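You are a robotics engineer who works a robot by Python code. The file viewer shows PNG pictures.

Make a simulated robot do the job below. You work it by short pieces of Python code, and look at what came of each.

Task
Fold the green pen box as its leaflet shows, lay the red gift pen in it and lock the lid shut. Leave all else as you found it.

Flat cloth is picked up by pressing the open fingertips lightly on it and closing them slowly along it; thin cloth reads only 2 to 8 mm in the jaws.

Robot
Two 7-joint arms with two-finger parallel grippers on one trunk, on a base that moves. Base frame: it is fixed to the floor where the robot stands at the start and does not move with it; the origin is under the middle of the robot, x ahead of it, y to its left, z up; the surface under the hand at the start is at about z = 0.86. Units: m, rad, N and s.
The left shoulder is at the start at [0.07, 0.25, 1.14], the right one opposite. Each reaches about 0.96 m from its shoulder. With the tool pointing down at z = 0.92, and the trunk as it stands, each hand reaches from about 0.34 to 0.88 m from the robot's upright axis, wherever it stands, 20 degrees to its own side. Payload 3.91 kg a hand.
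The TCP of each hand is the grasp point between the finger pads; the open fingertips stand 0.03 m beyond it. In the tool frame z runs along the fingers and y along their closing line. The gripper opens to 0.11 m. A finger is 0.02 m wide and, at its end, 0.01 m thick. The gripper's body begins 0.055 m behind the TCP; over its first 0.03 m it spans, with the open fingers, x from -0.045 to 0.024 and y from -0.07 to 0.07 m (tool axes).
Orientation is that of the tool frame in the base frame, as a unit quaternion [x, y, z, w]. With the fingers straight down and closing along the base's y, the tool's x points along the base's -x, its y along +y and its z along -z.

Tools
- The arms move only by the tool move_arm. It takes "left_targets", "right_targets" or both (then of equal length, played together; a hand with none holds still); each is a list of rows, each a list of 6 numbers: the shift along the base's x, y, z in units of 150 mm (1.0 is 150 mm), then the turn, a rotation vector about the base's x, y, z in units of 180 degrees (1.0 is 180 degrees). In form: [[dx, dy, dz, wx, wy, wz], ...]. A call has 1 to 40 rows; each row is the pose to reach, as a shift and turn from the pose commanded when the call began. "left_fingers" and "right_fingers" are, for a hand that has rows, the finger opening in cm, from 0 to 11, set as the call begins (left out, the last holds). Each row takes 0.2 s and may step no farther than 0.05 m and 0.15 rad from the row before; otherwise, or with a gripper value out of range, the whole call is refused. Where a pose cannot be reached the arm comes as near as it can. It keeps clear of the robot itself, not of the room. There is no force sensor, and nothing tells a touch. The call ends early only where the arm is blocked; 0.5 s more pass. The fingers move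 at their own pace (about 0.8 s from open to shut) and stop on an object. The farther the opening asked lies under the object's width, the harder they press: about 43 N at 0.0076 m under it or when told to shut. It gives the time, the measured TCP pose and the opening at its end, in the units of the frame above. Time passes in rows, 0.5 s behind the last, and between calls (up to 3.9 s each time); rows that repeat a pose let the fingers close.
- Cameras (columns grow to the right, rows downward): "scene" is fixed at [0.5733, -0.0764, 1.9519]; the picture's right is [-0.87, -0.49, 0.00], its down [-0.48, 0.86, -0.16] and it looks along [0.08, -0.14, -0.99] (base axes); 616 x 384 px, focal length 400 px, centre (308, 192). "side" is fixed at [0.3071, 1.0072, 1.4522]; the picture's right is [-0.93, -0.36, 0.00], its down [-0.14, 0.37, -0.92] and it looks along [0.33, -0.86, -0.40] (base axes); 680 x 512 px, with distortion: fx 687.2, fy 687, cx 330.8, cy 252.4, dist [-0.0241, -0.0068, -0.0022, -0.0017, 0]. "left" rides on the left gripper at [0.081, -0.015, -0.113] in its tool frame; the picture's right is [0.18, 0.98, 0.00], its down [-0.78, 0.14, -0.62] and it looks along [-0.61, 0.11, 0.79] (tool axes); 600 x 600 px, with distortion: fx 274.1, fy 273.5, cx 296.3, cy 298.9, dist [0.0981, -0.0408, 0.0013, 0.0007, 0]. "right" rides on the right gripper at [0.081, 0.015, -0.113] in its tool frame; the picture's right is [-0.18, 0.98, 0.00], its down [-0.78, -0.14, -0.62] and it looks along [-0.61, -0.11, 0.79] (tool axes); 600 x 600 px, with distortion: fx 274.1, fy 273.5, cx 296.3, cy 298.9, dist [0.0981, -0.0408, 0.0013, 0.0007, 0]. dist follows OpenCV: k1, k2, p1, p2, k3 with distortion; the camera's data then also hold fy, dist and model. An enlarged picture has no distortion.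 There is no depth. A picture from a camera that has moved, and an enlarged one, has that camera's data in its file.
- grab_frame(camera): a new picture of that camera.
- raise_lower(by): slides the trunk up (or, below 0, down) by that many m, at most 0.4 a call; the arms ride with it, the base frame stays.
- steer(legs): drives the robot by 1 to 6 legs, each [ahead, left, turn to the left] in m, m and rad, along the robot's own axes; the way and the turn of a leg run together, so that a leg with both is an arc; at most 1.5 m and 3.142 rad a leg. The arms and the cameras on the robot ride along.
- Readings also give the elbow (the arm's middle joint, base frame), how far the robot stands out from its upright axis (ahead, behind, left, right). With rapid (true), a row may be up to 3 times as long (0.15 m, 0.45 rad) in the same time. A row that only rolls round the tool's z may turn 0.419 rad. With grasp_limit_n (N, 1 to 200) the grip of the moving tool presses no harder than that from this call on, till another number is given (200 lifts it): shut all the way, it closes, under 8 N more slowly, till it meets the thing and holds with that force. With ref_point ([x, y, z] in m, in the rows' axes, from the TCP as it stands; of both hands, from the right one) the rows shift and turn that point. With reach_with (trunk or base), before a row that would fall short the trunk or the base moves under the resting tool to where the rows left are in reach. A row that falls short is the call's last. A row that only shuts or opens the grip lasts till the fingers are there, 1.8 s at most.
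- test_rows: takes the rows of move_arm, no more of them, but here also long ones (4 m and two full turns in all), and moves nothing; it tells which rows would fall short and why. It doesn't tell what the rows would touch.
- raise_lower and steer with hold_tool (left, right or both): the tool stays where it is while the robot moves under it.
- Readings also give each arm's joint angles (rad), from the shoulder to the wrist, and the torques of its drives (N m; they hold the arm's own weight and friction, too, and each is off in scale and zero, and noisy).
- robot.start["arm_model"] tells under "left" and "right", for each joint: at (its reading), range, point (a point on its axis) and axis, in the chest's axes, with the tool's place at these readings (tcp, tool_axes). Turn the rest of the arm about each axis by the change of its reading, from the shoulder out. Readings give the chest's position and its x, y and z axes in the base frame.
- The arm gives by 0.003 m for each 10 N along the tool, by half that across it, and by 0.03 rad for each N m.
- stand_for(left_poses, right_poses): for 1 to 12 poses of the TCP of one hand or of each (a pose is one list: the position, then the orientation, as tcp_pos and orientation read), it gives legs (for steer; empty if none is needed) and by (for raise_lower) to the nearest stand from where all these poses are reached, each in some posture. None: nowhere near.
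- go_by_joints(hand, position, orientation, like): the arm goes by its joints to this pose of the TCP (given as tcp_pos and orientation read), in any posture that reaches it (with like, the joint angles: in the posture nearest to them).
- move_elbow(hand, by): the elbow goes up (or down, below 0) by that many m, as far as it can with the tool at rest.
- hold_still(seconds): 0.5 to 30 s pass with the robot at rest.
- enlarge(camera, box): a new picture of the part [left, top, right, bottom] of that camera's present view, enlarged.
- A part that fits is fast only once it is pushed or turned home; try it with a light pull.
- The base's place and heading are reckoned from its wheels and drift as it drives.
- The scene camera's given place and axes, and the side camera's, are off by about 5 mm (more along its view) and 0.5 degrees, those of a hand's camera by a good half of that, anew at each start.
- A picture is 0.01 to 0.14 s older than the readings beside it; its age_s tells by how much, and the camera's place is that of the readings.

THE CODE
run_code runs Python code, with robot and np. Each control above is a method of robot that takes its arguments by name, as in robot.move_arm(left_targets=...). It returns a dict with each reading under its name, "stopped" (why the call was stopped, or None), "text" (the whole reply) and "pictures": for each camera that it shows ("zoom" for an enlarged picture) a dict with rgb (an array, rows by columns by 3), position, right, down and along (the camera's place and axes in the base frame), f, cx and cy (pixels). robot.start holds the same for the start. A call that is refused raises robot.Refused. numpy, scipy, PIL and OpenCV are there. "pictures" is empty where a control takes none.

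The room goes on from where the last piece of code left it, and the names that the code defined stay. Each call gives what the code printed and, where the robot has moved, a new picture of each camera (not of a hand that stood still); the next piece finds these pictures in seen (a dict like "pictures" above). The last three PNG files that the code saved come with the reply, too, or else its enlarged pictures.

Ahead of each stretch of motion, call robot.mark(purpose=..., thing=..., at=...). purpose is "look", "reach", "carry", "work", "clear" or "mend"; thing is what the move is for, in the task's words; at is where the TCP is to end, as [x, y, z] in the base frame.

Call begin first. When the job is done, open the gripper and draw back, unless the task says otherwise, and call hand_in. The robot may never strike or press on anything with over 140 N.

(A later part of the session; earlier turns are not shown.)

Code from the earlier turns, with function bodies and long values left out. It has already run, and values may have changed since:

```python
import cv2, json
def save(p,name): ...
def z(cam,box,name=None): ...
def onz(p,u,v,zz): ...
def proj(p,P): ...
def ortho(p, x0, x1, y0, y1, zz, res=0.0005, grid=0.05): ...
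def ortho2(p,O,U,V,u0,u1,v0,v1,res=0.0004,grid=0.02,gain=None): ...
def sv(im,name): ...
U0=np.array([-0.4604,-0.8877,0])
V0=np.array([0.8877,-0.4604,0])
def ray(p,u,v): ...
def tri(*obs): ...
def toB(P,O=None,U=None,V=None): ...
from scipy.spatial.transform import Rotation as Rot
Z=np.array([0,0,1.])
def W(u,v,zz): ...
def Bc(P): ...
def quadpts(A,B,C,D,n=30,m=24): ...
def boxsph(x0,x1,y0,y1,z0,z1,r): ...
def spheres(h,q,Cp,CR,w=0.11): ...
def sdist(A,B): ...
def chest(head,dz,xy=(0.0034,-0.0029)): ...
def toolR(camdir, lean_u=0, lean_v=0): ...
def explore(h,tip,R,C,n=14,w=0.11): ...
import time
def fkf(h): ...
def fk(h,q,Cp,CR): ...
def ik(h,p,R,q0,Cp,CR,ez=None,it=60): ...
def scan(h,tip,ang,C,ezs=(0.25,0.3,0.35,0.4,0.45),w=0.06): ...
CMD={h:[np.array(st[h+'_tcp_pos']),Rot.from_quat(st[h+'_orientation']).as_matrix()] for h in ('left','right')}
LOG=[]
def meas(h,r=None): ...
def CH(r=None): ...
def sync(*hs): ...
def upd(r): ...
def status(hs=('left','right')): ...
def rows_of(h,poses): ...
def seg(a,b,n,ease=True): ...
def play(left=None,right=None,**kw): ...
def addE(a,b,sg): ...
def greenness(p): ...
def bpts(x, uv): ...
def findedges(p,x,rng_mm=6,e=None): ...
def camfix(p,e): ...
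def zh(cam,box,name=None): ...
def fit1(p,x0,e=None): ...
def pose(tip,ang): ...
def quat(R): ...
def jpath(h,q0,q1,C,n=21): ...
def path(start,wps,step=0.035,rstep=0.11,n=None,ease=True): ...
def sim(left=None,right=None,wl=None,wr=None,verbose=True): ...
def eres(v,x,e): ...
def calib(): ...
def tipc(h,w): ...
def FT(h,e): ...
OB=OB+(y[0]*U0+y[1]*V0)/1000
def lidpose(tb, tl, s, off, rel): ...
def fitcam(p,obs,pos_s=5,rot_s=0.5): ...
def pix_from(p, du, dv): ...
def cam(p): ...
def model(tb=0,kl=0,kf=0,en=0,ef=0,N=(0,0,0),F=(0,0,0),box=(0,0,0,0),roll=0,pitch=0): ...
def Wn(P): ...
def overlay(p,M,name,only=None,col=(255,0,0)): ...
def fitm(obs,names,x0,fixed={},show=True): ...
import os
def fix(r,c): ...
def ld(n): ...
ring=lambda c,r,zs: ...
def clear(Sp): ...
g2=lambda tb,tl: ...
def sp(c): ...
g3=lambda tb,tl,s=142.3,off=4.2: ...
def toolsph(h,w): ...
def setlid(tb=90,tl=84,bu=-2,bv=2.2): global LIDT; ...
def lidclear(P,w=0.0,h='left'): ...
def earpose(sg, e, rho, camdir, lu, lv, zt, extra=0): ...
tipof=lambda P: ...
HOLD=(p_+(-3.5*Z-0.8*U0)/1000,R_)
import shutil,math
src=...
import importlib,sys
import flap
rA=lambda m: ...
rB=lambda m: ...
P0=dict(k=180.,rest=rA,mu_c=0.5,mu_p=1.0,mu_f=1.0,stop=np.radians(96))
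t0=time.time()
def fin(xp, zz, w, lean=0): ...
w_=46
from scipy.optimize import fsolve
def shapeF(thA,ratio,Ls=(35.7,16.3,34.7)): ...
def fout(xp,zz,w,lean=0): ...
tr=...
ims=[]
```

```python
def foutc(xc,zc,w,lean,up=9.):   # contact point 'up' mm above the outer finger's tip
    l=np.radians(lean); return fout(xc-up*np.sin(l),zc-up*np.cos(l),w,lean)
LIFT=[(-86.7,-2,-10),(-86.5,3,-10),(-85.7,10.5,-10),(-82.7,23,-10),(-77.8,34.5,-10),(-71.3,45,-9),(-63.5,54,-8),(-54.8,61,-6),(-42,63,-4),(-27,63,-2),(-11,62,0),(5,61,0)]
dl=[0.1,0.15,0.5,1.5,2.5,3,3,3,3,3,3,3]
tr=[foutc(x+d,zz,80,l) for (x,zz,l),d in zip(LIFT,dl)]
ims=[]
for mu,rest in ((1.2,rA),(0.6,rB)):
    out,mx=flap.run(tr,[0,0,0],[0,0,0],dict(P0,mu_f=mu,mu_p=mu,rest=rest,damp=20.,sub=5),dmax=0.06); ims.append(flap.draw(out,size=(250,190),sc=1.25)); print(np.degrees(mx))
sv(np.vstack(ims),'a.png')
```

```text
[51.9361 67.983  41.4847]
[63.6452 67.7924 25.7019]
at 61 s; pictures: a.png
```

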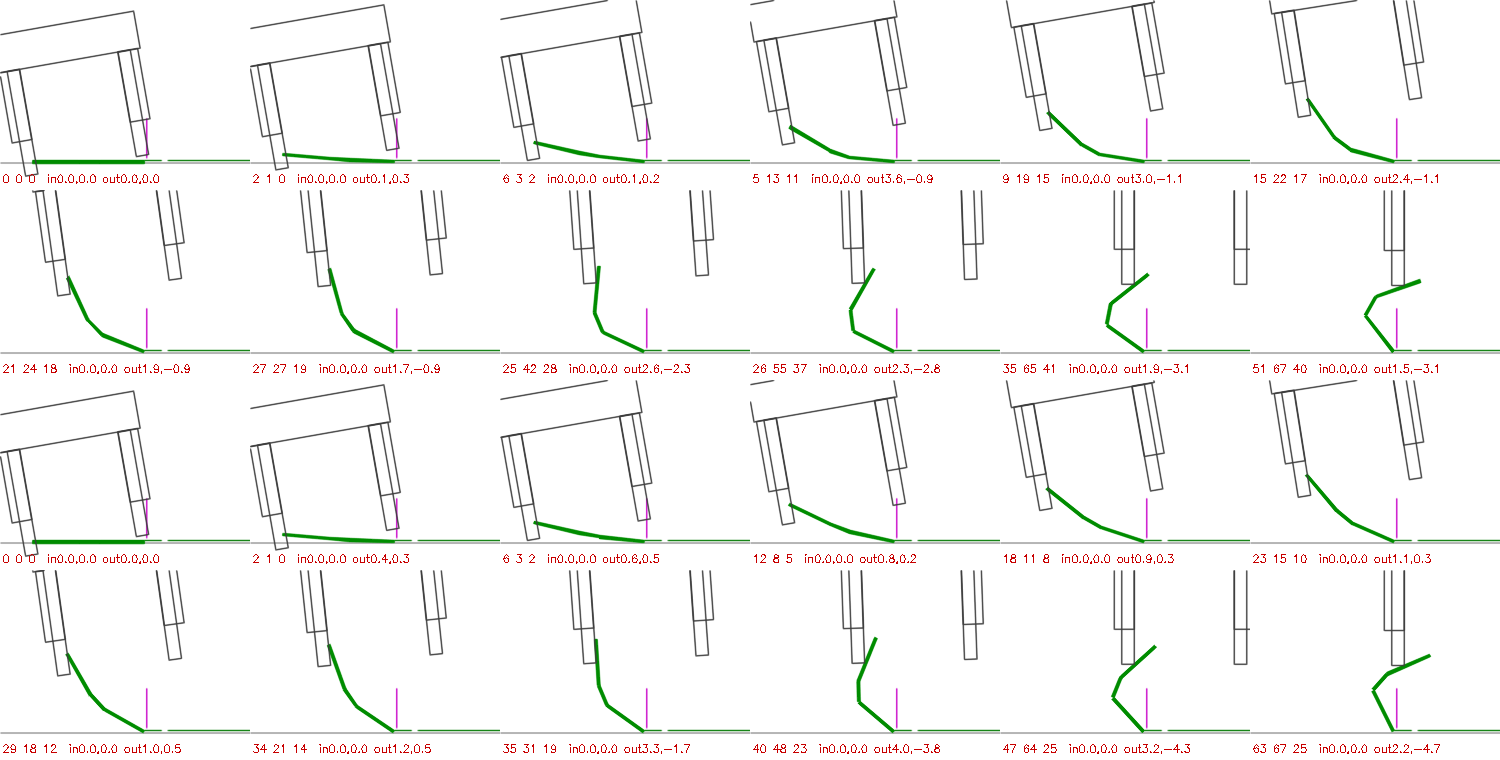

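```python
LIFT=[(-86.7,-2,-10),(-86.5,3,-10),(-85.7,10.5,-10),(-82.7,23,-10),(-77.8,34.5,-10),(-71.3,45,-9),(-63.5,54,-8),(-54.8,62,-6),(-42,67,-4),(-22,69,-2),(0,66,0),(22,59,0)]
tr=[foutc(x+d,zz,80,l) for (x,zz,l),d in zip(LIFT,dl)]
ims=[]
for mu,rest in ((1.2,rA),(0.6,rB)):
    out,mx=flap.run(tr,[0,0,0],[0,0,0],dict(P0,mu_f=mu,mu_p=mu,rest=rest,damp=20.,sub=5),dmax=0.06); ims.append(flap.draw(out[6:],size=(250,190),sc=1.25)); print(np.degrees(mx))
sv(np.vstack(ims),'a.png')
BOX=dict(u=-1.5,v=2.3); FZ=1.7
def rollT(roll):   # roll>0: near side up, about the far floor edge
    piv=W(0,BOX['v']+(50.3 if roll>0 else -50.3),-0.3); Rr=Rot.from_rotvec(-U0*np.radians(roll)).as_matrix()
    return lambda P:(piv+Rr@(P[0]-piv),Rr@P[1])
def sidepose(sg,t,u=-87,roll=0):   # sg=-1 near, +1 far; t=(cx,cz,w,lean rad)
    P=pose((BOX['u']+u,BOX['v']+sg*(50.3-t[0]),FZ+t[1]),(-180,0,-sg*np.degrees(t[3])))
    return rollT(roll)(P)
pre=sidepose(-1,foutc(-93,-2,80,-10),roll=5); print(tipof(pre),-pre[1][:,2]@V0)
A1=path(CMD['left'],[pose((-33,35,11),(-180,-20,0)),pose((-43,49,16),(-180,-20,0)),pose((-46,50,42),(-180,-19,0)),pose((-62,25,58),(-180,-14,0))],step=0.02)
A2=path(A1[-1],[pose((-85,-70,52),(-180,-3,-4)),sidepose(-1,foutc(-95,18,80,-10),roll=5),pre],step=0.03)
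PRr=path(CMD['right'],[rollT(6)(HOLD)],n=5)
print(lidclear(A1),lidclear(A2,0.08)); w=sim(A1+A2,[HOLD]*len(A1)+PRr,wl=0.08); print(robot.test_rows(left_targets=rows_of('left',A1+A2))['text'])
```

```text
[72.9175 64.9479 37.1373]
[75.5659 67.1671 29.9238]
[-88.5 -99.6  11.1] -0.08715395397152459
[23, 35, 36, 39, 46, 51] [53, 55, 55, 59, 66, 65]
12 rows {('l', 'fence'): (46, 10), ('l', 'green'): (53, 5), ('l', 'small'): (58, 11), ('l', 'wall'): (45, 2), ('l', 'table'): (85, 0), ('r', 'fence'): (71, 0), ('r', 'green'): (262, 0), ('r', 'small'): (246, 0), ('r', 'wall'): (63, 10), ('r', 'table'): (247, 9), 'arms': (42, 4)} {'left': (array([ 1.36,  0.39, -1.82,  1.66,  1.25, -1.24, -0.28]), array([-417., -245.,  345.])), 'right': (array([ 1.49,  0.48, -1.55,  1.34,  1.84, -1.26, -0.68]), array([ 383., -194.,  399.]))}
every row is in reach
at 61 s; pictures: scene, side, a.png
```

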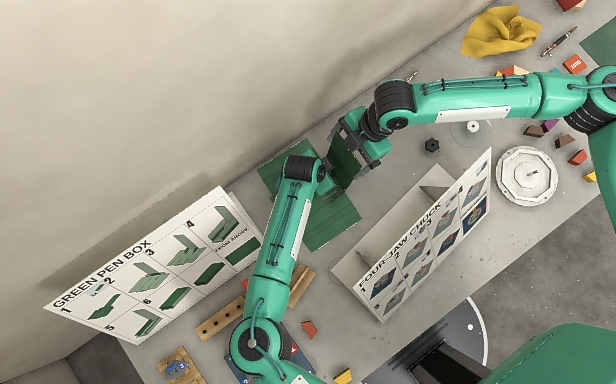

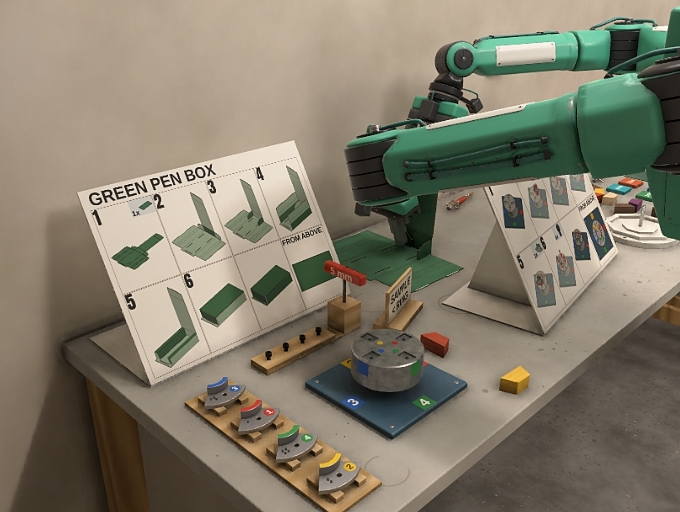

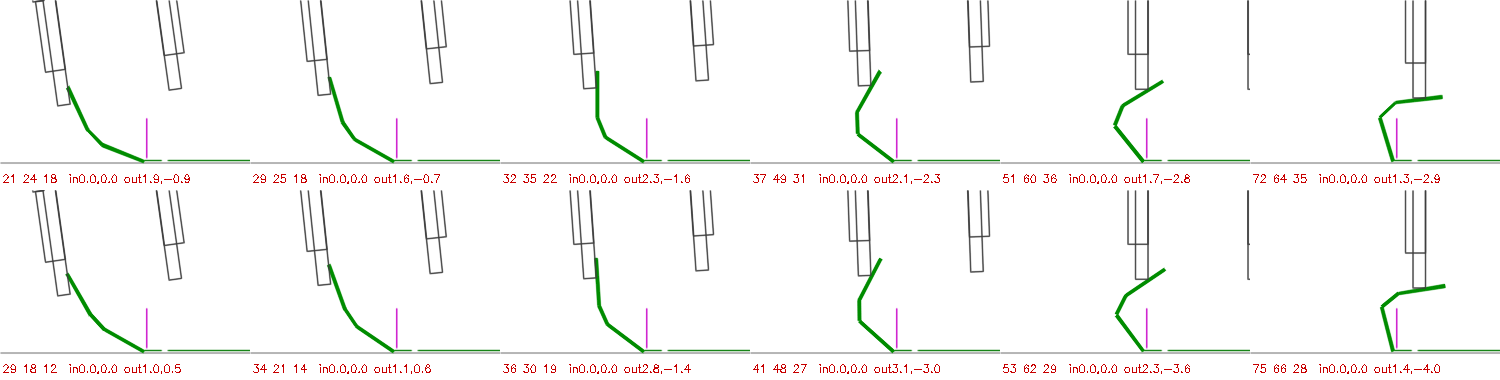

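```python
robot.mark(purpose="clear",thing="far ear of the green pen box",at=A1[-1][0].tolist())
play(left=A1)
pre=sidepose(-1,foutc(-94,3,80,-10),roll=5)
A2=path(CMD['left'],[pose((-85,-70,54),(-180,-3,-4)),sidepose(-1,foutc(-96,22,80,-10),roll=5),pre],step=0.026)
robot.mark(purpose="reach",thing="near side wall of the green pen box",at=pre[0].tolist())
play(left=A2,right=PRr,left_fingers=8); status()
pl=zh('left',[60,0,560,345],'a.png'); pr=zh('right',[130,40,480,350],'b.png'); ps=zh('side',[330,190,490,300],'c.png')
```

```text
left tip [-89.4 -99.4  15.5] err [-0.9  0.9 -0.6] rot [ 0.24  0.1  -0.  ] w 0.08 elbow [-419. -252.  346.] 
   q [1.358, 0.401, -1.803, 1.676, 1.244, -1.26, -0.281] tq [24.39, -0.29, 9.72, 2.76, -0.03, 0.25, 0.11] {'fence': 46, 'green': 133, 'small': 63, 'wall': 201, 'table': 98}
right tip [  7.7  22.6 185.8] err [-1.1  1.4  3.5] rot [ 0.19 -0.14 -0.27] w 0.099 elbow [ 385. -197.  398.] 
   q [1.487, 0.483, -1.546, 1.356, 1.836, -1.258, -0.661] tq [28.24, 0.15, 10.58, -1.81, 0.23, 0.12, 0.5] {'fence': 78, 'green': 262, 'small': 260, 'wall': 65, 'table': 253}
arms apart 72 clock 64.1
at 64 s; pictures: scene, right, left, side, a.png, b.png, c.png
```

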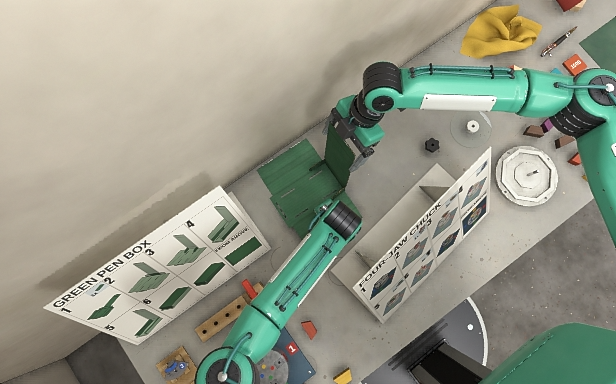

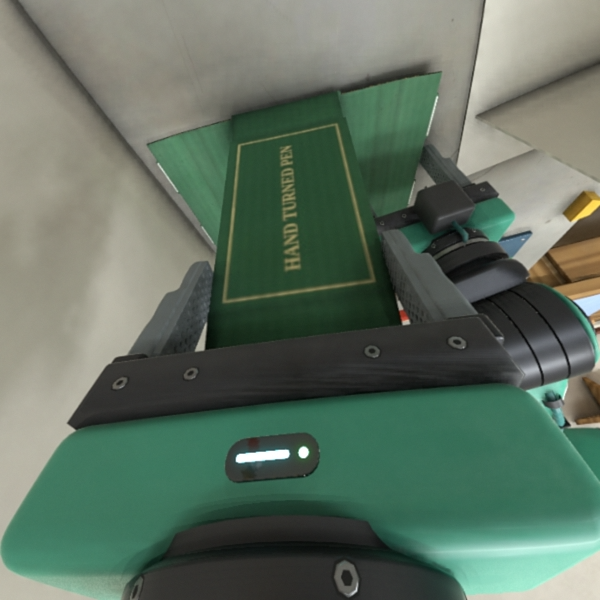

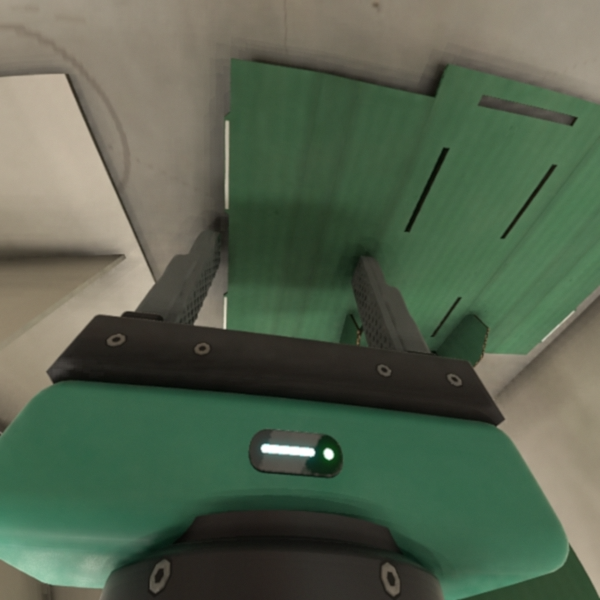

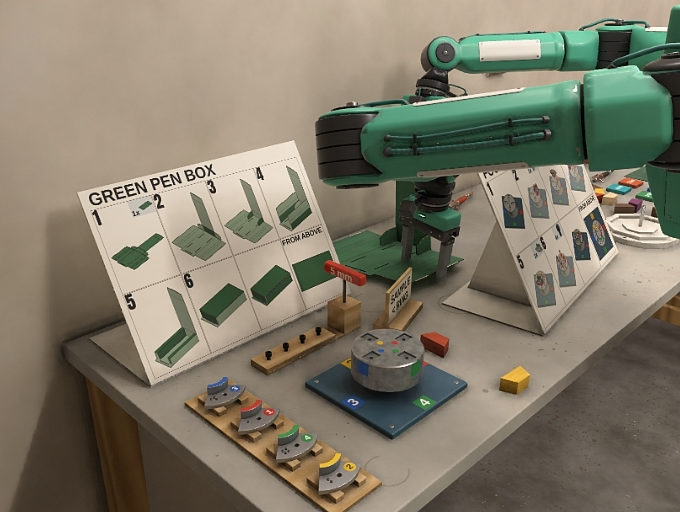

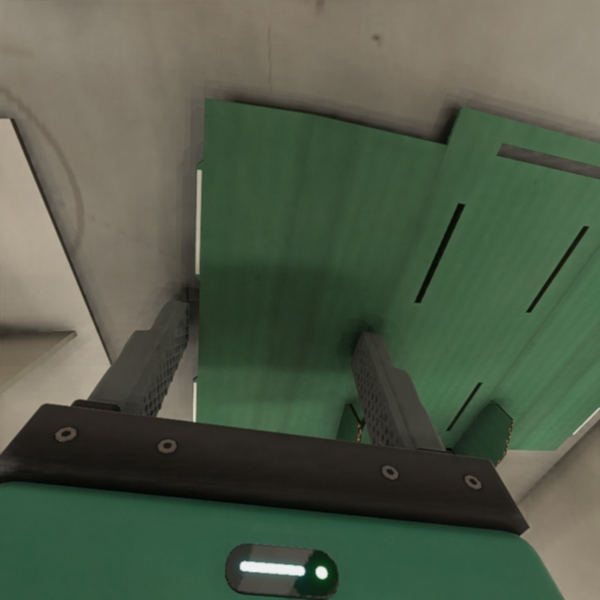

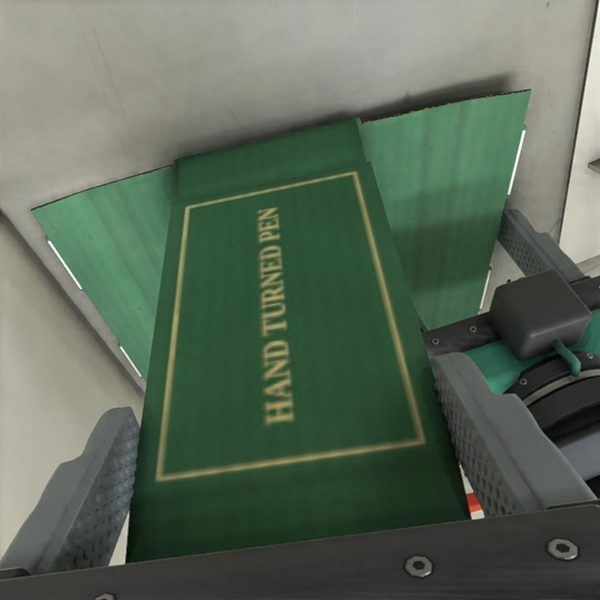

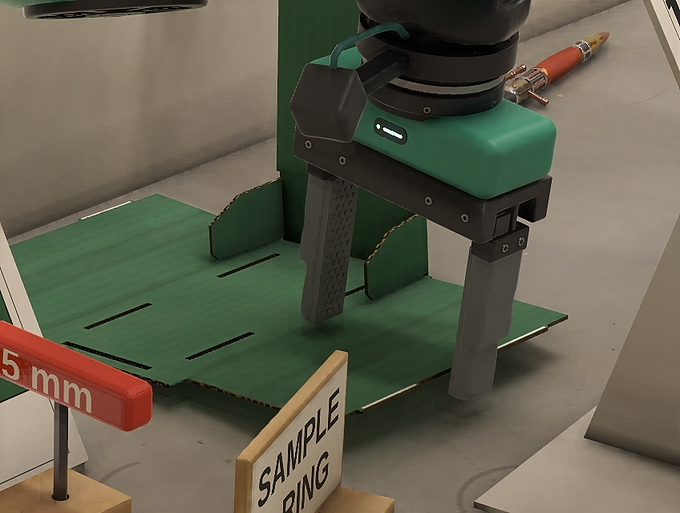

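```python
obs=[(pl,'inN',1,(205,98)),(pl,'outN',0,(446,145)),(pl,'floor',2,(462,107)),(pl,'slot0-1',1,(422,303)),(pl,'slot0-1',0,(465,205)),(pl,'slot01',3,(589,228)),(pl,'inF',10,(556,450)),(pr,'inN',10,(530,91)),(pr,'inF',10,(30,209)),(ps,'inN',10,(568,315)),(ps,'inF',10,(157,193)),(ps,'inN',1,(300,428)),(ps,'floor',2,(169,383))]
obs=[o for o in obs if o[3]!=(300,428)]
M,s_=fitm(obs,['bu','bv','byaw','bz','roll','pitch','N0','F0'],[-1,2,0,4,-5,0,0,5],fixed=dict(tb=90,kl=-6,en=85,ef=85))
print('edge mid',(M['inN'][5]+M['inN'][6])/2)
p_,R_=meas('left'); print('pad tip',[Bc(p_+R_@np.array([0,s*0.04,0.03])) for s in (-1,1)])
overlay(pl,M,'a.png');
```

```text
{'bu': np.float64(1.6), 'bv': np.float64(3.8), 'byaw': np.float64(0.2), 'bz': np.float64(6.2), 'roll': np.float64(-6.2), 'pitch': np.float64(0.8), 'N0': np.float64(-0.2), 'F0': np.float64(6.0)} res [[1.9, -0.4], [1.5, 0.1], [1.0, -0.3], [0.4, -1.0], [0.9, -1.5], [0.6, -2.5], [1.4, -0.9], [3.1, -3.6], [-1.6, -1.2], [0.9, -1.4], [1.8, -0.3], [2.3, 1.9]]
edge mid [ -85.9575 -132.8556   19.5026]
pad tip [array([ -89.456 , -139.3049,   12.1605]), array([-89.4318, -59.5859,  18.8499])]
at 64 s; pictures: a.png
```

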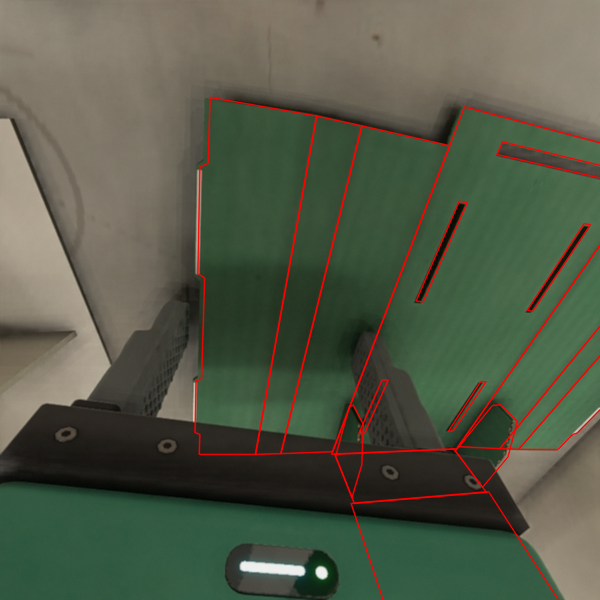

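```python
LIFT=[(-86.7,-2,-11),(-86.5,3,-11),(-85.7,10.5,-11),(-82.7,23,-10.5),(-77.8,34.5,-10),(-71.3,45,-9),(-63.5,54,-8),(-54.8,62,-6),(-42,67,-4),(-22,69,-2),(0,66,0),(22,59,0)]
DL=[2.0,2.2,2.5,3,3,3,3,3,3,3,3,3]
K=[sidepose(-1,foutc(x+d,zz,80,l),roll=6.2) for (x,zz,l),d in zip(LIFT,DL)]
PL=[sidepose(-1,foutc(-89,-2,80,-11),roll=6.2),K[0],K[0]]+K[1:6]
w=sim(PL,None)
robot.mark(purpose="work",thing="near side wall of the green pen box",at=K[5][0].tolist())
play(left=PL); status()
pl=zh('left',[60,0,560,345],'a.png'); ps=zh('side',[330,190,490,300],'c.png')
```

```text
8 rows {('l', 'fence'): (51, 0), ('l', 'green'): (122, 7), ('l', 'small'): (63, 0), ('l', 'wall'): (169, 7), ('l', 'table'): (95, 0), 'arms': (52, 7)} {'left': (array([ 1.41,  0.38, -1.75,  1.59,  1.37, -1.32, -0.39]), array([-412., -238.,  366.])), 'right': (array([ 1.49,  0.48, -1.55,  1.36,  1.84, -1.26, -0.66]), array([ 385., -193.,  401.]))}
left tip [-87.5 -72.   57.6] err [ 1. -2.  0.] rot [ 0.09  0.27 -0.42] w 0.0799 elbow [-411. -242.  370.] 
   q [1.417, 0.38, -1.758, 1.597, 1.372, -1.316, -0.387] tq [26.37, -0.31, 10.33, 0.87, -0.57, 0.58, 0.1] {'fence': 73, 'green': 124, 'small': 105, 'wall': 172, 'table': 141}
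right tip [  8.7  23.3 186. ] err [-0.1  1.9  3.7] rot [-0.1  -0.61 -0.12] w 0.099 elbow [ 388. -194.  402.] 
   q [1.487, 0.483, -1.548, 1.356, 1.831, -1.251, -0.663] tq [29.11, 0.06, 11.29, -1.15, 0.95, -0.32, 0.49] {'fence': 77, 'green': 262, 'small': 259, 'wall': 65, 'table': 253}
arms apart 53 clock 66.1
at 66 s; pictures: scene, left, side, a.png, c.png
```

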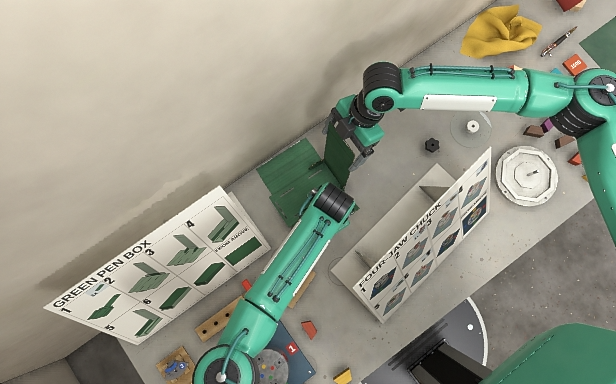

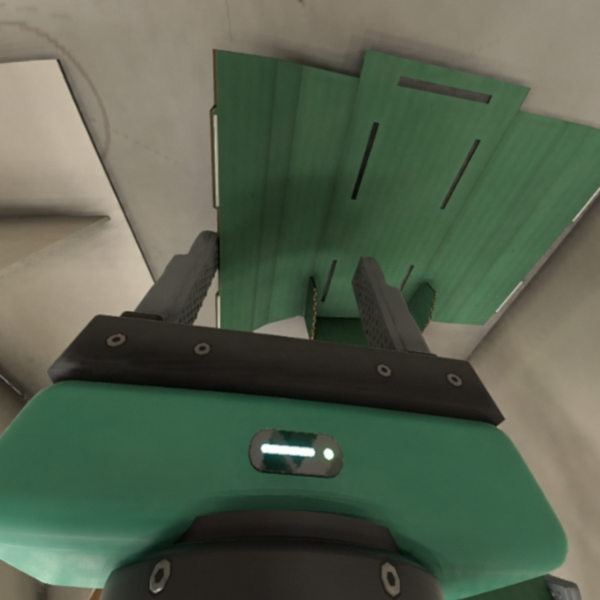

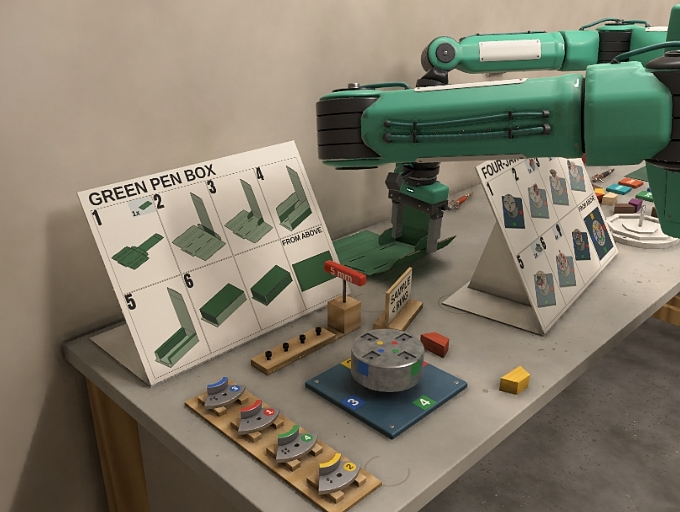

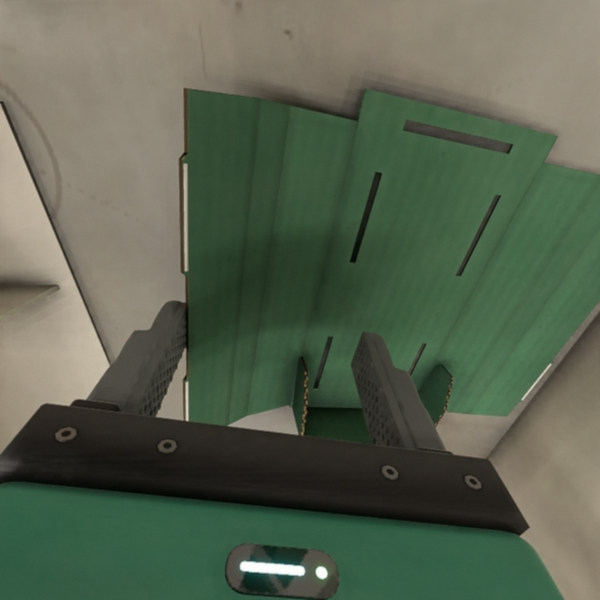

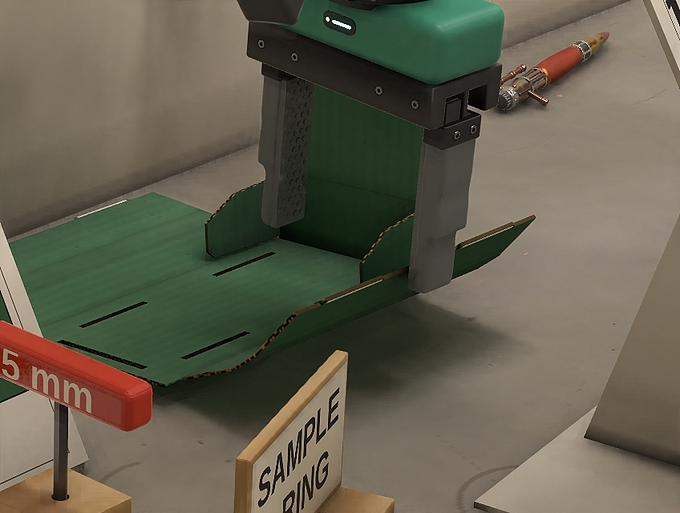

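```python
LIFT2=LIFT[:6]+[(-63.5,54.5,-8),(-54.8,63,-6),(-42,68,-4),(-22,70,-2),(0,67,0),(18,61,0),(31,56,0)]
dl2=dl+[3]
tr=[foutc(x+d,zz,80,l) for (x,zz,l),d in zip(LIFT2,dl2)]
ims=[]
for mu,rest in ((1.5,rA),(0.8,rB)):
    out,mx=flap.run(tr,[0,0,0],[0,0,0],dict(P0,mu_f=mu,mu_p=mu,rest=rest,damp=20.,sub=5),dmax=0.06); ims.append(flap.draw(out[7:],size=(250,190),sc=1.25)); print(np.degrees(mx),flap.tipD(out[-1][0]))
sv(np.vstack(ims),'a.png')
rolls=[5.4,4.4,3.2,2,0.8,0,0]
PL=[sidepose(-1,t,roll=r_) for t,r_ in zip(tr[6:],rolls)]
PR=[rollT(r_*6/6.2)(HOLD) for r_ in rolls]
w=sim(PL,PR); print(lidclear(PL,0.08))
```

```text
[101.6398  54.2955  19.7711] (56.0940425481921, 48.224461869904175)
[86.0121 66.385  30.2805] (48.685356261381415, 45.948501424508784)
7 rows {('l', 'fence'): (80, 0), ('l', 'green'): (63, 6), ('l', 'small'): (110, 0), ('l', 'wall'): (69, 6), ('l', 'table'): (134, 6), ('r', 'fence'): (71, 4), ('r', 'green'): (262, 4), ('r', 'small'): (246, 5), ('r', 'wall'): (67, 0), ('r', 'table'): (247, 0), 'arms': (37, 4)} {'left': (array([ 1.39,  0.22, -1.72,  1.14,  1.49, -1.33, -0.7 ]), array([-351., -220.,  357.])), 'right': (array([ 1.49,  0.54, -1.58,  1.5 ,  1.73, -1.16, -0.59]), array([ 406., -204.,  401.]))}
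[53, 54, 54, 53, 53, 52, 52]
at 66 s; pictures: a.png
```

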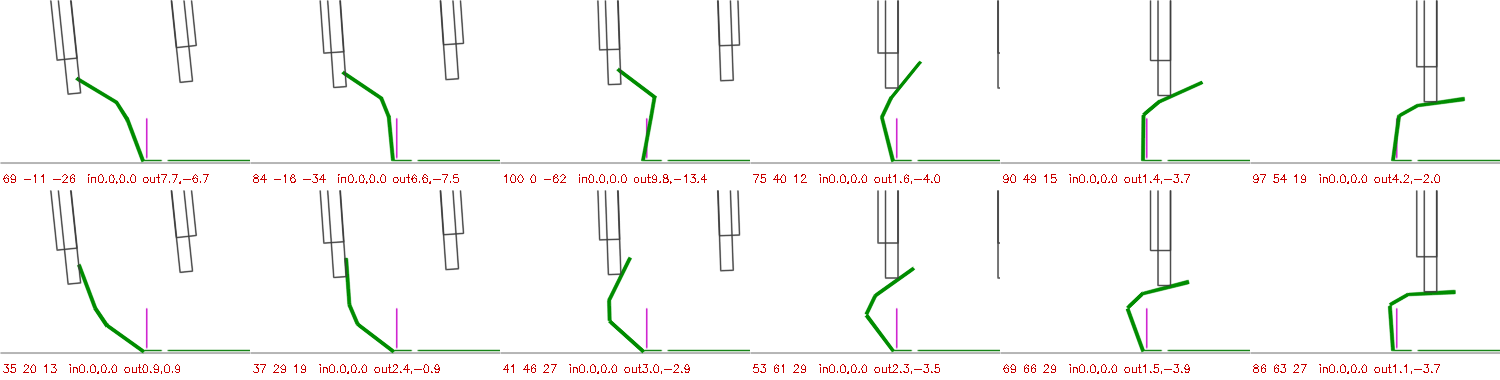

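```python
robot.mark(purpose="work",thing="near side wall of the green pen box",at=PL[-1][0].tolist())
play(PL,PR); status()
pl=zh('left',[60,0,560,345],'a.png'); ps=zh('side',[330,190,490,300],'c.png'); pr=zh('right',[130,40,480,350],'b.png')
```

```text
left tip [-87.9  25.5  47.7] err [ 0.6 -0.4 -1. ] rot [0.08 0.31 0.09] w 0.08 elbow [-354. -222.  359.] 
   q [1.393, 0.227, -1.712, 1.155, 1.485, -1.333, -0.691] tq [28.71, 0.65, 8.43, 1.18, -0.07, 0.25, 0.2] {'fence': 112, 'green': 64, 'small': 164, 'wall': 71, 'table': 136}
right tip [  9.5   3.8 181.8] err [0.6 1.3 3.8] rot [-0.07 -0.48 -0.21] w 0.099 elbow [ 410. -206.  403.] 
   q [1.489, 0.546, -1.569, 1.522, 1.716, -1.157, -0.574] tq [27.68, 0.42, 12.26, -0.96, 1.13, 0.0, 0.41] {'fence': 75, 'green': 261, 'small': 247, 'wall': 91, 'table': 254}
arms apart 39 clock 68.0
at 68 s; pictures: scene, right, left, side, a.png, c.png, b.png
```

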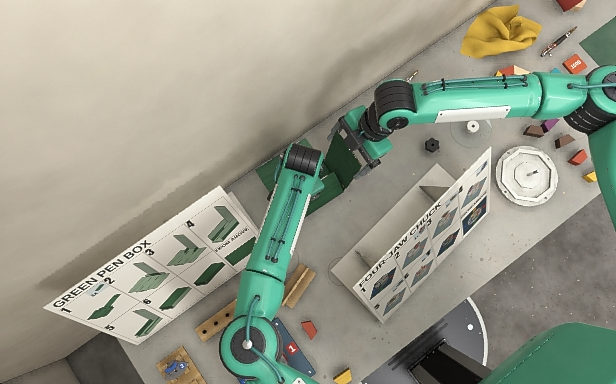

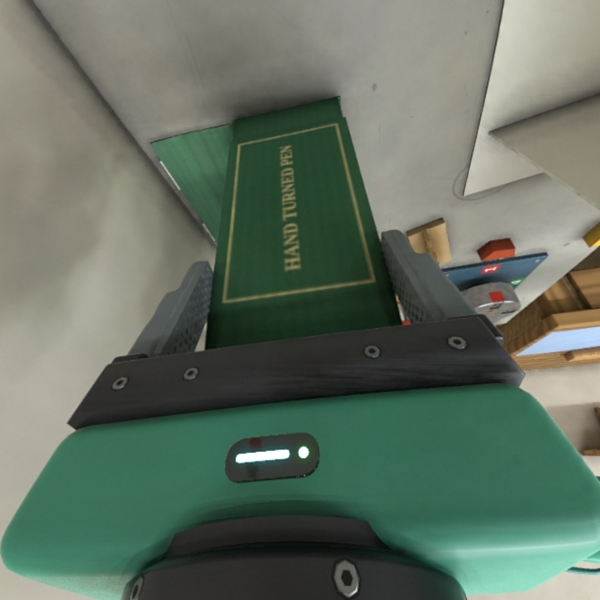

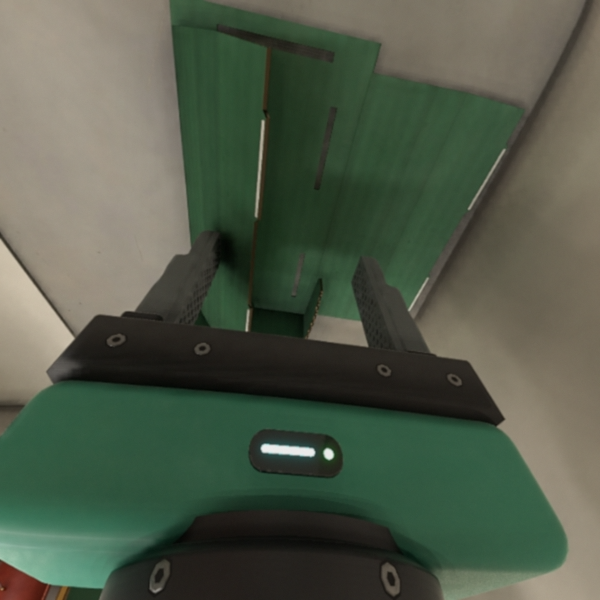

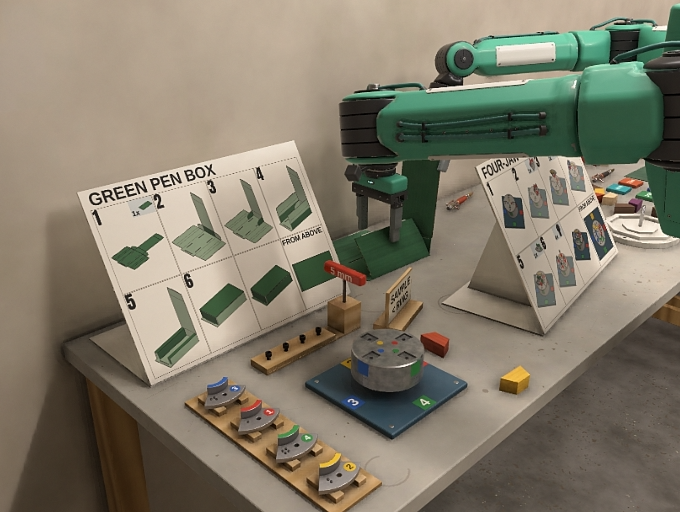

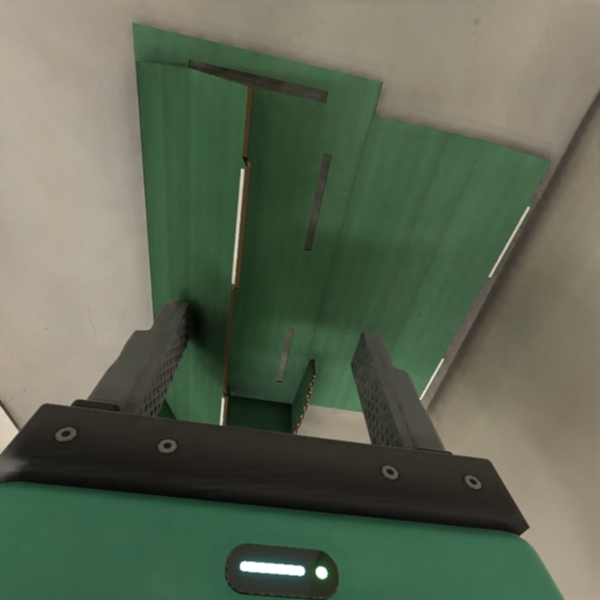

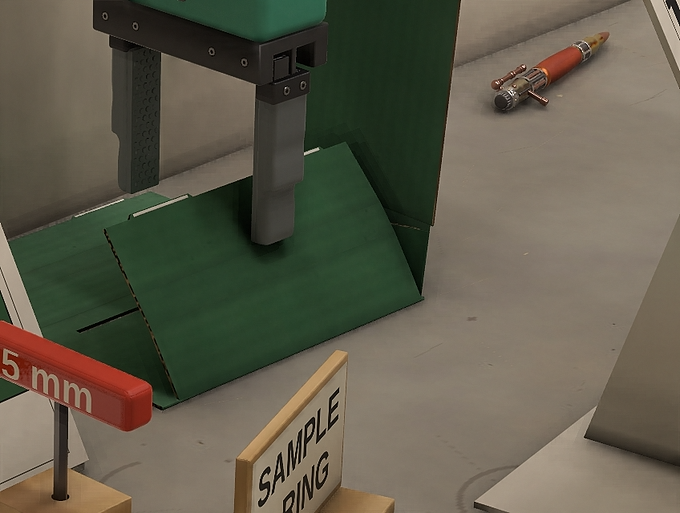

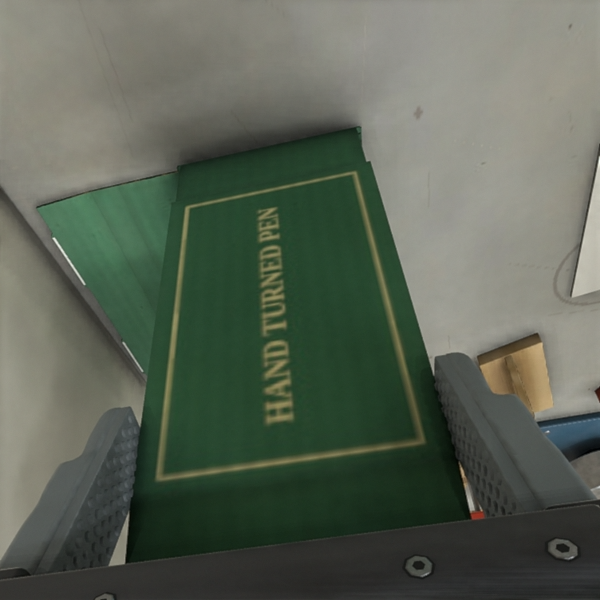

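```python
pl2=zh('left',[150,0,330,120],'a.png'); ps2=zh('side',[345,215,445,290],'b.png')
obs=[(pl,'floor',2,(133,24)),(pl,'floor',1,(381,82)),(pl,'inF',1,(550,162)),(pl,'slot01',1,(306,249)),(pl,'inN',1,(251,85)),(pl,'outN',0,(137,61)),(ps,'inN',1,(105,230)),(ps,'inN',10,(345,143)),(ps,'outN',0,(176,400)),(ps,'outN',3,(422,297)),(ps,'inN',0,(127,281)),(ps,'topN',0,(143,316)),(pr,'inF',10,(36,207))]
M,s_=fitm(obs,['bu','bv','byaw','N0','N1','N2'],[-1,2,0,110,20,15],fixed=dict(tb=90,kl=-6,en=170,ef=85))
overlay(ps2,M,'c.png')
p_,R_=meas('left'); print('pad tip',[Bc(p_+R_@np.array([0,s*0.04,0.03])) for s in (-1,1)], M['inN'][[0,1]],M['outN'][0])
```

```text
{'bu': np.float64(-2.3), 'bv': np.float64(4.5), 'byaw': np.float64(0.0), 'N0': np.float64(127.9), 'N1': np.float64(-0.3), 'N2': np.float64(-0.3)} res [[2.2, -1.7], [2.2, -0.6], [2.0, -1.4], [0.0, -0.2], [1.9, -0.5], [1.3, -0.2], [1.0, -0.8], [1.2, -0.9], [3.2, -0.3], [1.0, 0.4], [4.1, 7.2], [3.4, 6.0], [-2.1, -2.8]]
pad tip [array([-87.8334, -14.5387,  47.9204]), array([-87.9555,  65.4591,  47.4806])] [[-174.8915  -13.8873   41.242 ]
 [-173.6062    7.0262   68.6813]] [-174.969  -45.886    0.   ]
at 68 s; pictures: a.png, b.png, c.png
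```

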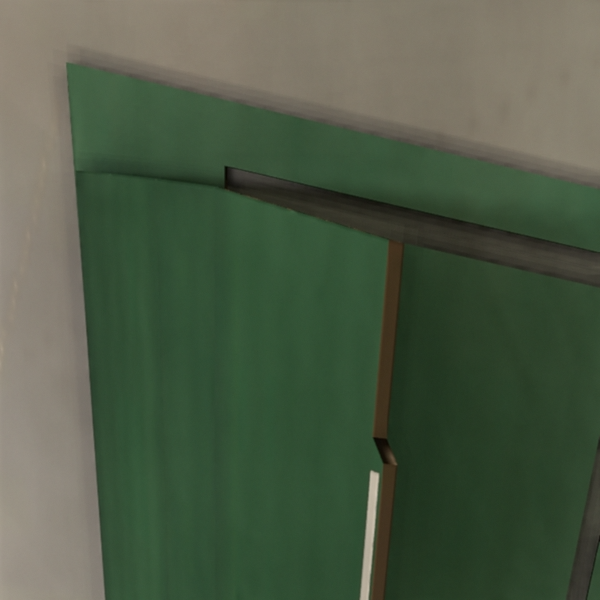

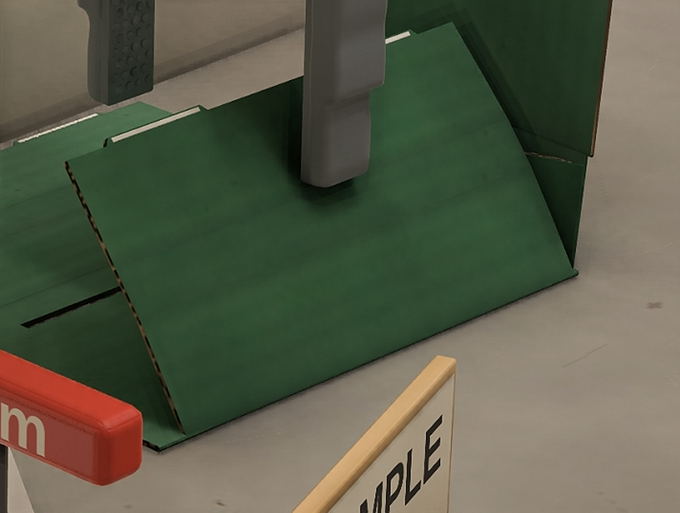

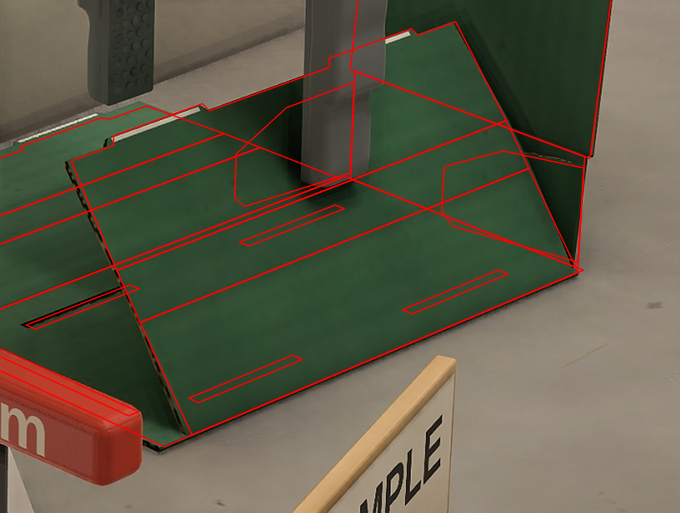

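```python
def section(p,u,v0=-0.11,v1=0.11,z0=-0.01,z1=0.1,res=0.00018,gain=(15,2.2)):
    return ortho2(cam(p),OB+u/1000*U0,V0,Z,v0,v1,z0,z1,res,0.01,gain=gain)
pf=zh('side',[345,228,390,284]); prr_=zh('side',[395,212,440,268])
a_=section(pf,-175,-0.07,0.03,-0.01,0.09); b_=section(prr_,-5,-0.07,0.03,-0.01,0.09)
sv(np.hstack([a_,b_]),'a.png')
```

```text
at 68 s; pictures: a.png
```

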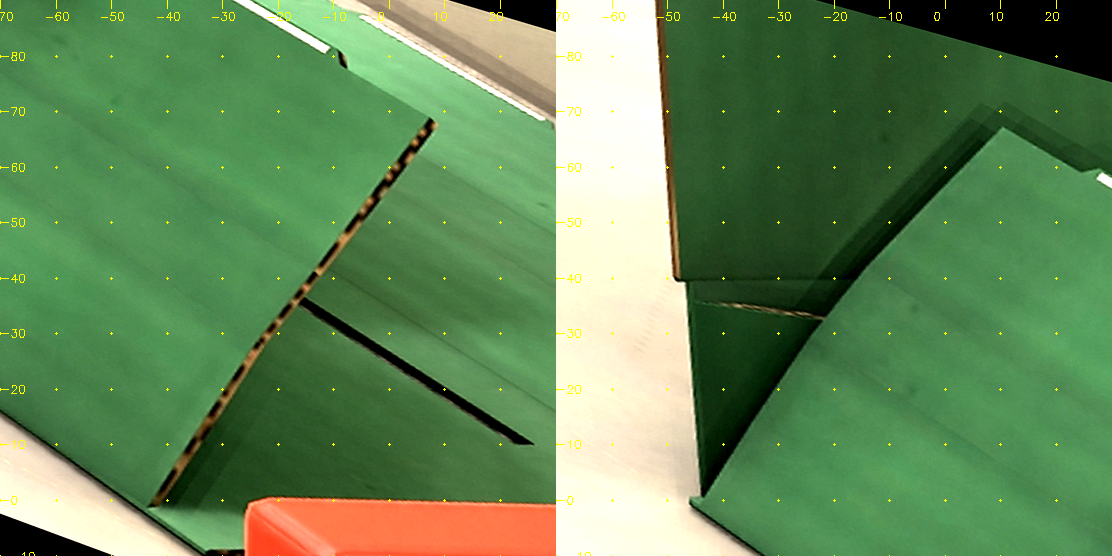

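```python
fs=sorted(f for f in os.listdir('pics') if f.endswith('zoom.json'))
cands=[]
for f_ in fs:
    j=json.load(open('pics/'+f_))
    if abs(j['f']-ps['f'])<1 and abs(j['cx']-ps['cx'])<1: cands.append(f_)
print(cands)
def ldp(f_,c):
    j=json.load(open('pics/'+f_)); j={k:(np.array(v) if isinstance(v,list) else v) for k,v in j.items()}; j['rgb']=ld(f_.replace('json','png')); j['cam']=c; return j
ph=ldp(cands[-2],'side')
a_=section(ph,-174,-0.14,-0.02,-0.01,0.08); b_=section(ph,-4,-0.14,-0.02,-0.01,0.08)
sv(np.hstack([a_,b_]),'a.png')
for r_ in LOG[-4:]: print(r_['clock'],r_['left_joint torques'],r_['right_joint torques'])
```

```text
['141_zoom.json', '145_zoom.json', '149_zoom.json']
62.4 [27.85, -1.28, 9.39, 1.62, 0.2, 0.28, 0.16] [26.8, 0.5, 11.02, -2.93, 0.16, 0.03, 0.43]
64.1 [24.39, -0.29, 9.72, 2.76, -0.03, 0.25, 0.11] [28.24, 0.15, 10.58, -1.81, 0.23, 0.12, 0.5]
66.1 [26.37, -0.31, 10.33, 0.87, -0.57, 0.58, 0.1] [29.11, 0.06, 11.29, -1.15, 0.95, -0.32, 0.49]
68.0 [28.71, 0.65, 8.43, 1.18, -0.07, 0.25, 0.2] [27.68, 0.42, 12.26, -0.96, 1.13, 0.0, 0.41]
at 68 s; pictures: a.png
```

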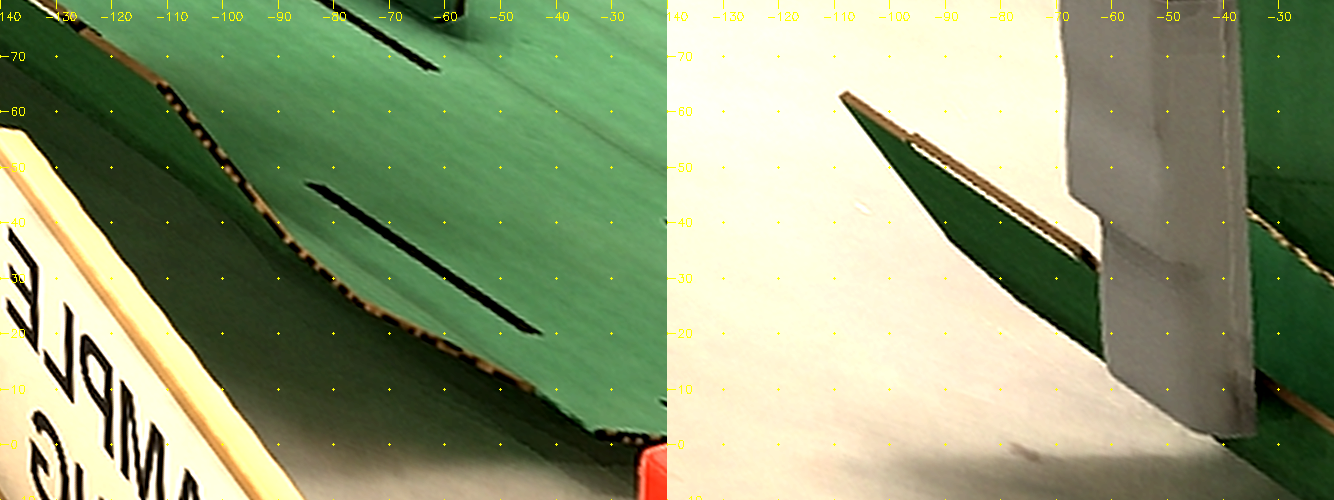

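```python
s2=src.replace("LS=(35.7,16.3,37.2)","LS=(36.1,16.35,37.2)")
s2=s2.replace("out=[]; x=z=0.; ph=0.","out=[]; x=0.; z=-1.; ph=0.")
s2=s2.replace("((L,0),(L,TH),(0,TH),(L-1,TH/2))","((L,-1),(L,1),(0,1),(L-2.6,0))")
s2=s2.replace("(i==2 and 13.9<px<18.9 and P.get('slot',1))","(i==2 and j<2 and 13.0<px<17.6 and P.get('slot',1))")
s2=s2.replace("LL=L-2.7 if (i==2 and a>0) else a","LL=L-2.6 if (i==2 and a>0) else a")
s2=s2.replace("if 0<a<Lb and 0.3<b<TH and (TH-b)<Lb-a+0.2: C[key]=(i,px,pz,-nx,-nz,TH-b,k,mu)","if 0<a<Lb and -1.5<b<1 and (1-b)<Lb-a+0.1: C[key]=(i,px,pz,-nx,-nz,1-b,k,mu)")
s2=s2.replace("px,pz=2.0,P.get('earz',33.7)","px,pz=2.7,P.get('earz',32.7)").replace("if 0<a<Lb and 0<b<3: C[('e',i)]=(i,px,pz,nx,nz,b,-1,P['mu_c'])","if 0<a<Lb and -1<b<2: C[('e',i)]=(i,px,pz,nx,nz,b+1,-1,P['mu_c'])")
s2=s2.replace("""mx=np.maximum(mx,th); r=np.array([rest(m) for m in mx])
                tau=-k*(th-r); K=np.eye(3)*(k+P.get('damp',150.))""","""mx=np.maximum(mx,th); r,k=law(mx,P)
                tau=-k*(th-r); K=np.diag(k+P.get('damp',30.))""").replace("k=P['k']; rest=P['rest']; ","")
s2=s2.replace("for a,b in ((0,0),(L,0),(L,TH),(0,TH))])],(0,140,0)","for a,b in ((0,-1),(L,-1),(L,1),(0,1))])],(0,140,0)")
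s2+='''
def law(mx,P):
    ty=P['ty']; m=np.maximum(mx,ty); r=P['f']*(m-ty); return r,(P['My']+P['h']*(m-ty))/(m-r)
'''
open('flap.py','w').write(s2); importlib.reload(flap)
P1=dict(ty=np.radians(20),My=157.,h=12.,f=0.52,mu_c=0.5,mu_p=1.0,mu_f=1.0,stop=9,sub=4)
mx0=np.radians([122,14,11]); th0=flap.law(mx0,P1)[0]; print(np.degrees(th0),flap.tipD(th0))
w_=50
WP=[(-66,60),(-40,72),(-10,80),(15,81),(29,79),(24,72),(20,60),(22,48),(27,36),(29,24),(29,14)]
tr=[fin(*a,w_) for a in WP]+[(8.2,12,41,0),(8.2,11,34,0),(8.2,10,27,0),(8.2,9,22,0),(8.2,8,18.6,0)]
ims=[]
for mu in (1.0,0.5):
    out,mx=flap.run(tr,th0,mx0,dict(P1,mu_f=mu,mu_p=max(mu,0.8)),dmax=0.1); ims.append(flap.draw(out,size=(200,180),sc=1.15,cols=8)); print(np.degrees(mx),flap.tipD(out[-1][0]))
sv(np.vstack(ims),'a.png')
```

```text
Traceback (most recent call last):
  File "code66", line 16, in <module>
    open('flap.py','w').write(s2); importlib.reload(flap)
                                   ~~~~~~~~~~~~~~~~^^^^^^
ImportError: module flap not in sys.modules
at 68 s; pictures: none, as the robot has not moved
```

```python
import types
def loadflap(s):
    m=types.ModuleType('flap'); exec(s,m.__dict__); return m
flap=loadflap(s2)
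P1=dict(ty=np.radians(20),My=157.,h=12.,f=0.52,mu_c=0.5,mu_p=1.0,mu_f=1.0,stop=9,sub=4)
mx0=np.radians([122,14,11]); th0=flap.law(mx0,P1)[0]; print(np.degrees(th0),flap.tipD(th0))
w_=50
WP=[(-66,60),(-40,72),(-10,80),(15,81),(29,79),(24,72),(20,60),(22,48),(27,36),(29,24),(29,14)]
tr=[fin(*a,w_) for a in WP]+[(8.2,12,41,0),(8.2,11,34,0),(8.2,10,27,0),(8.2,9,22,0),(8.2,8,18.6,0)]
ims=[]
for mu in (1.0,0.5):
    out,mx=flap.run(tr,th0,mx0,dict(P1,mu_f=mu,mu_p=max(mu,0.8)),dmax=0.1); ims.append(flap.draw(out,size=(200,180),sc=1.15,cols=8)); print(np.degrees(mx),flap.tipD(out[-1][0]))
sv(np.vstack(ims),'a.png')
```

```text
[53.04  0.    0.  ] (-53.9027190761353, 70.6353221267221)
[122.     108.153  101.3328] (16.967339652415518, 1.7482899364369615)
[122.     107.9105  94.5927] (17.147450115862163, -0.2132547065076622)
at 68 s; pictures: a.png
```

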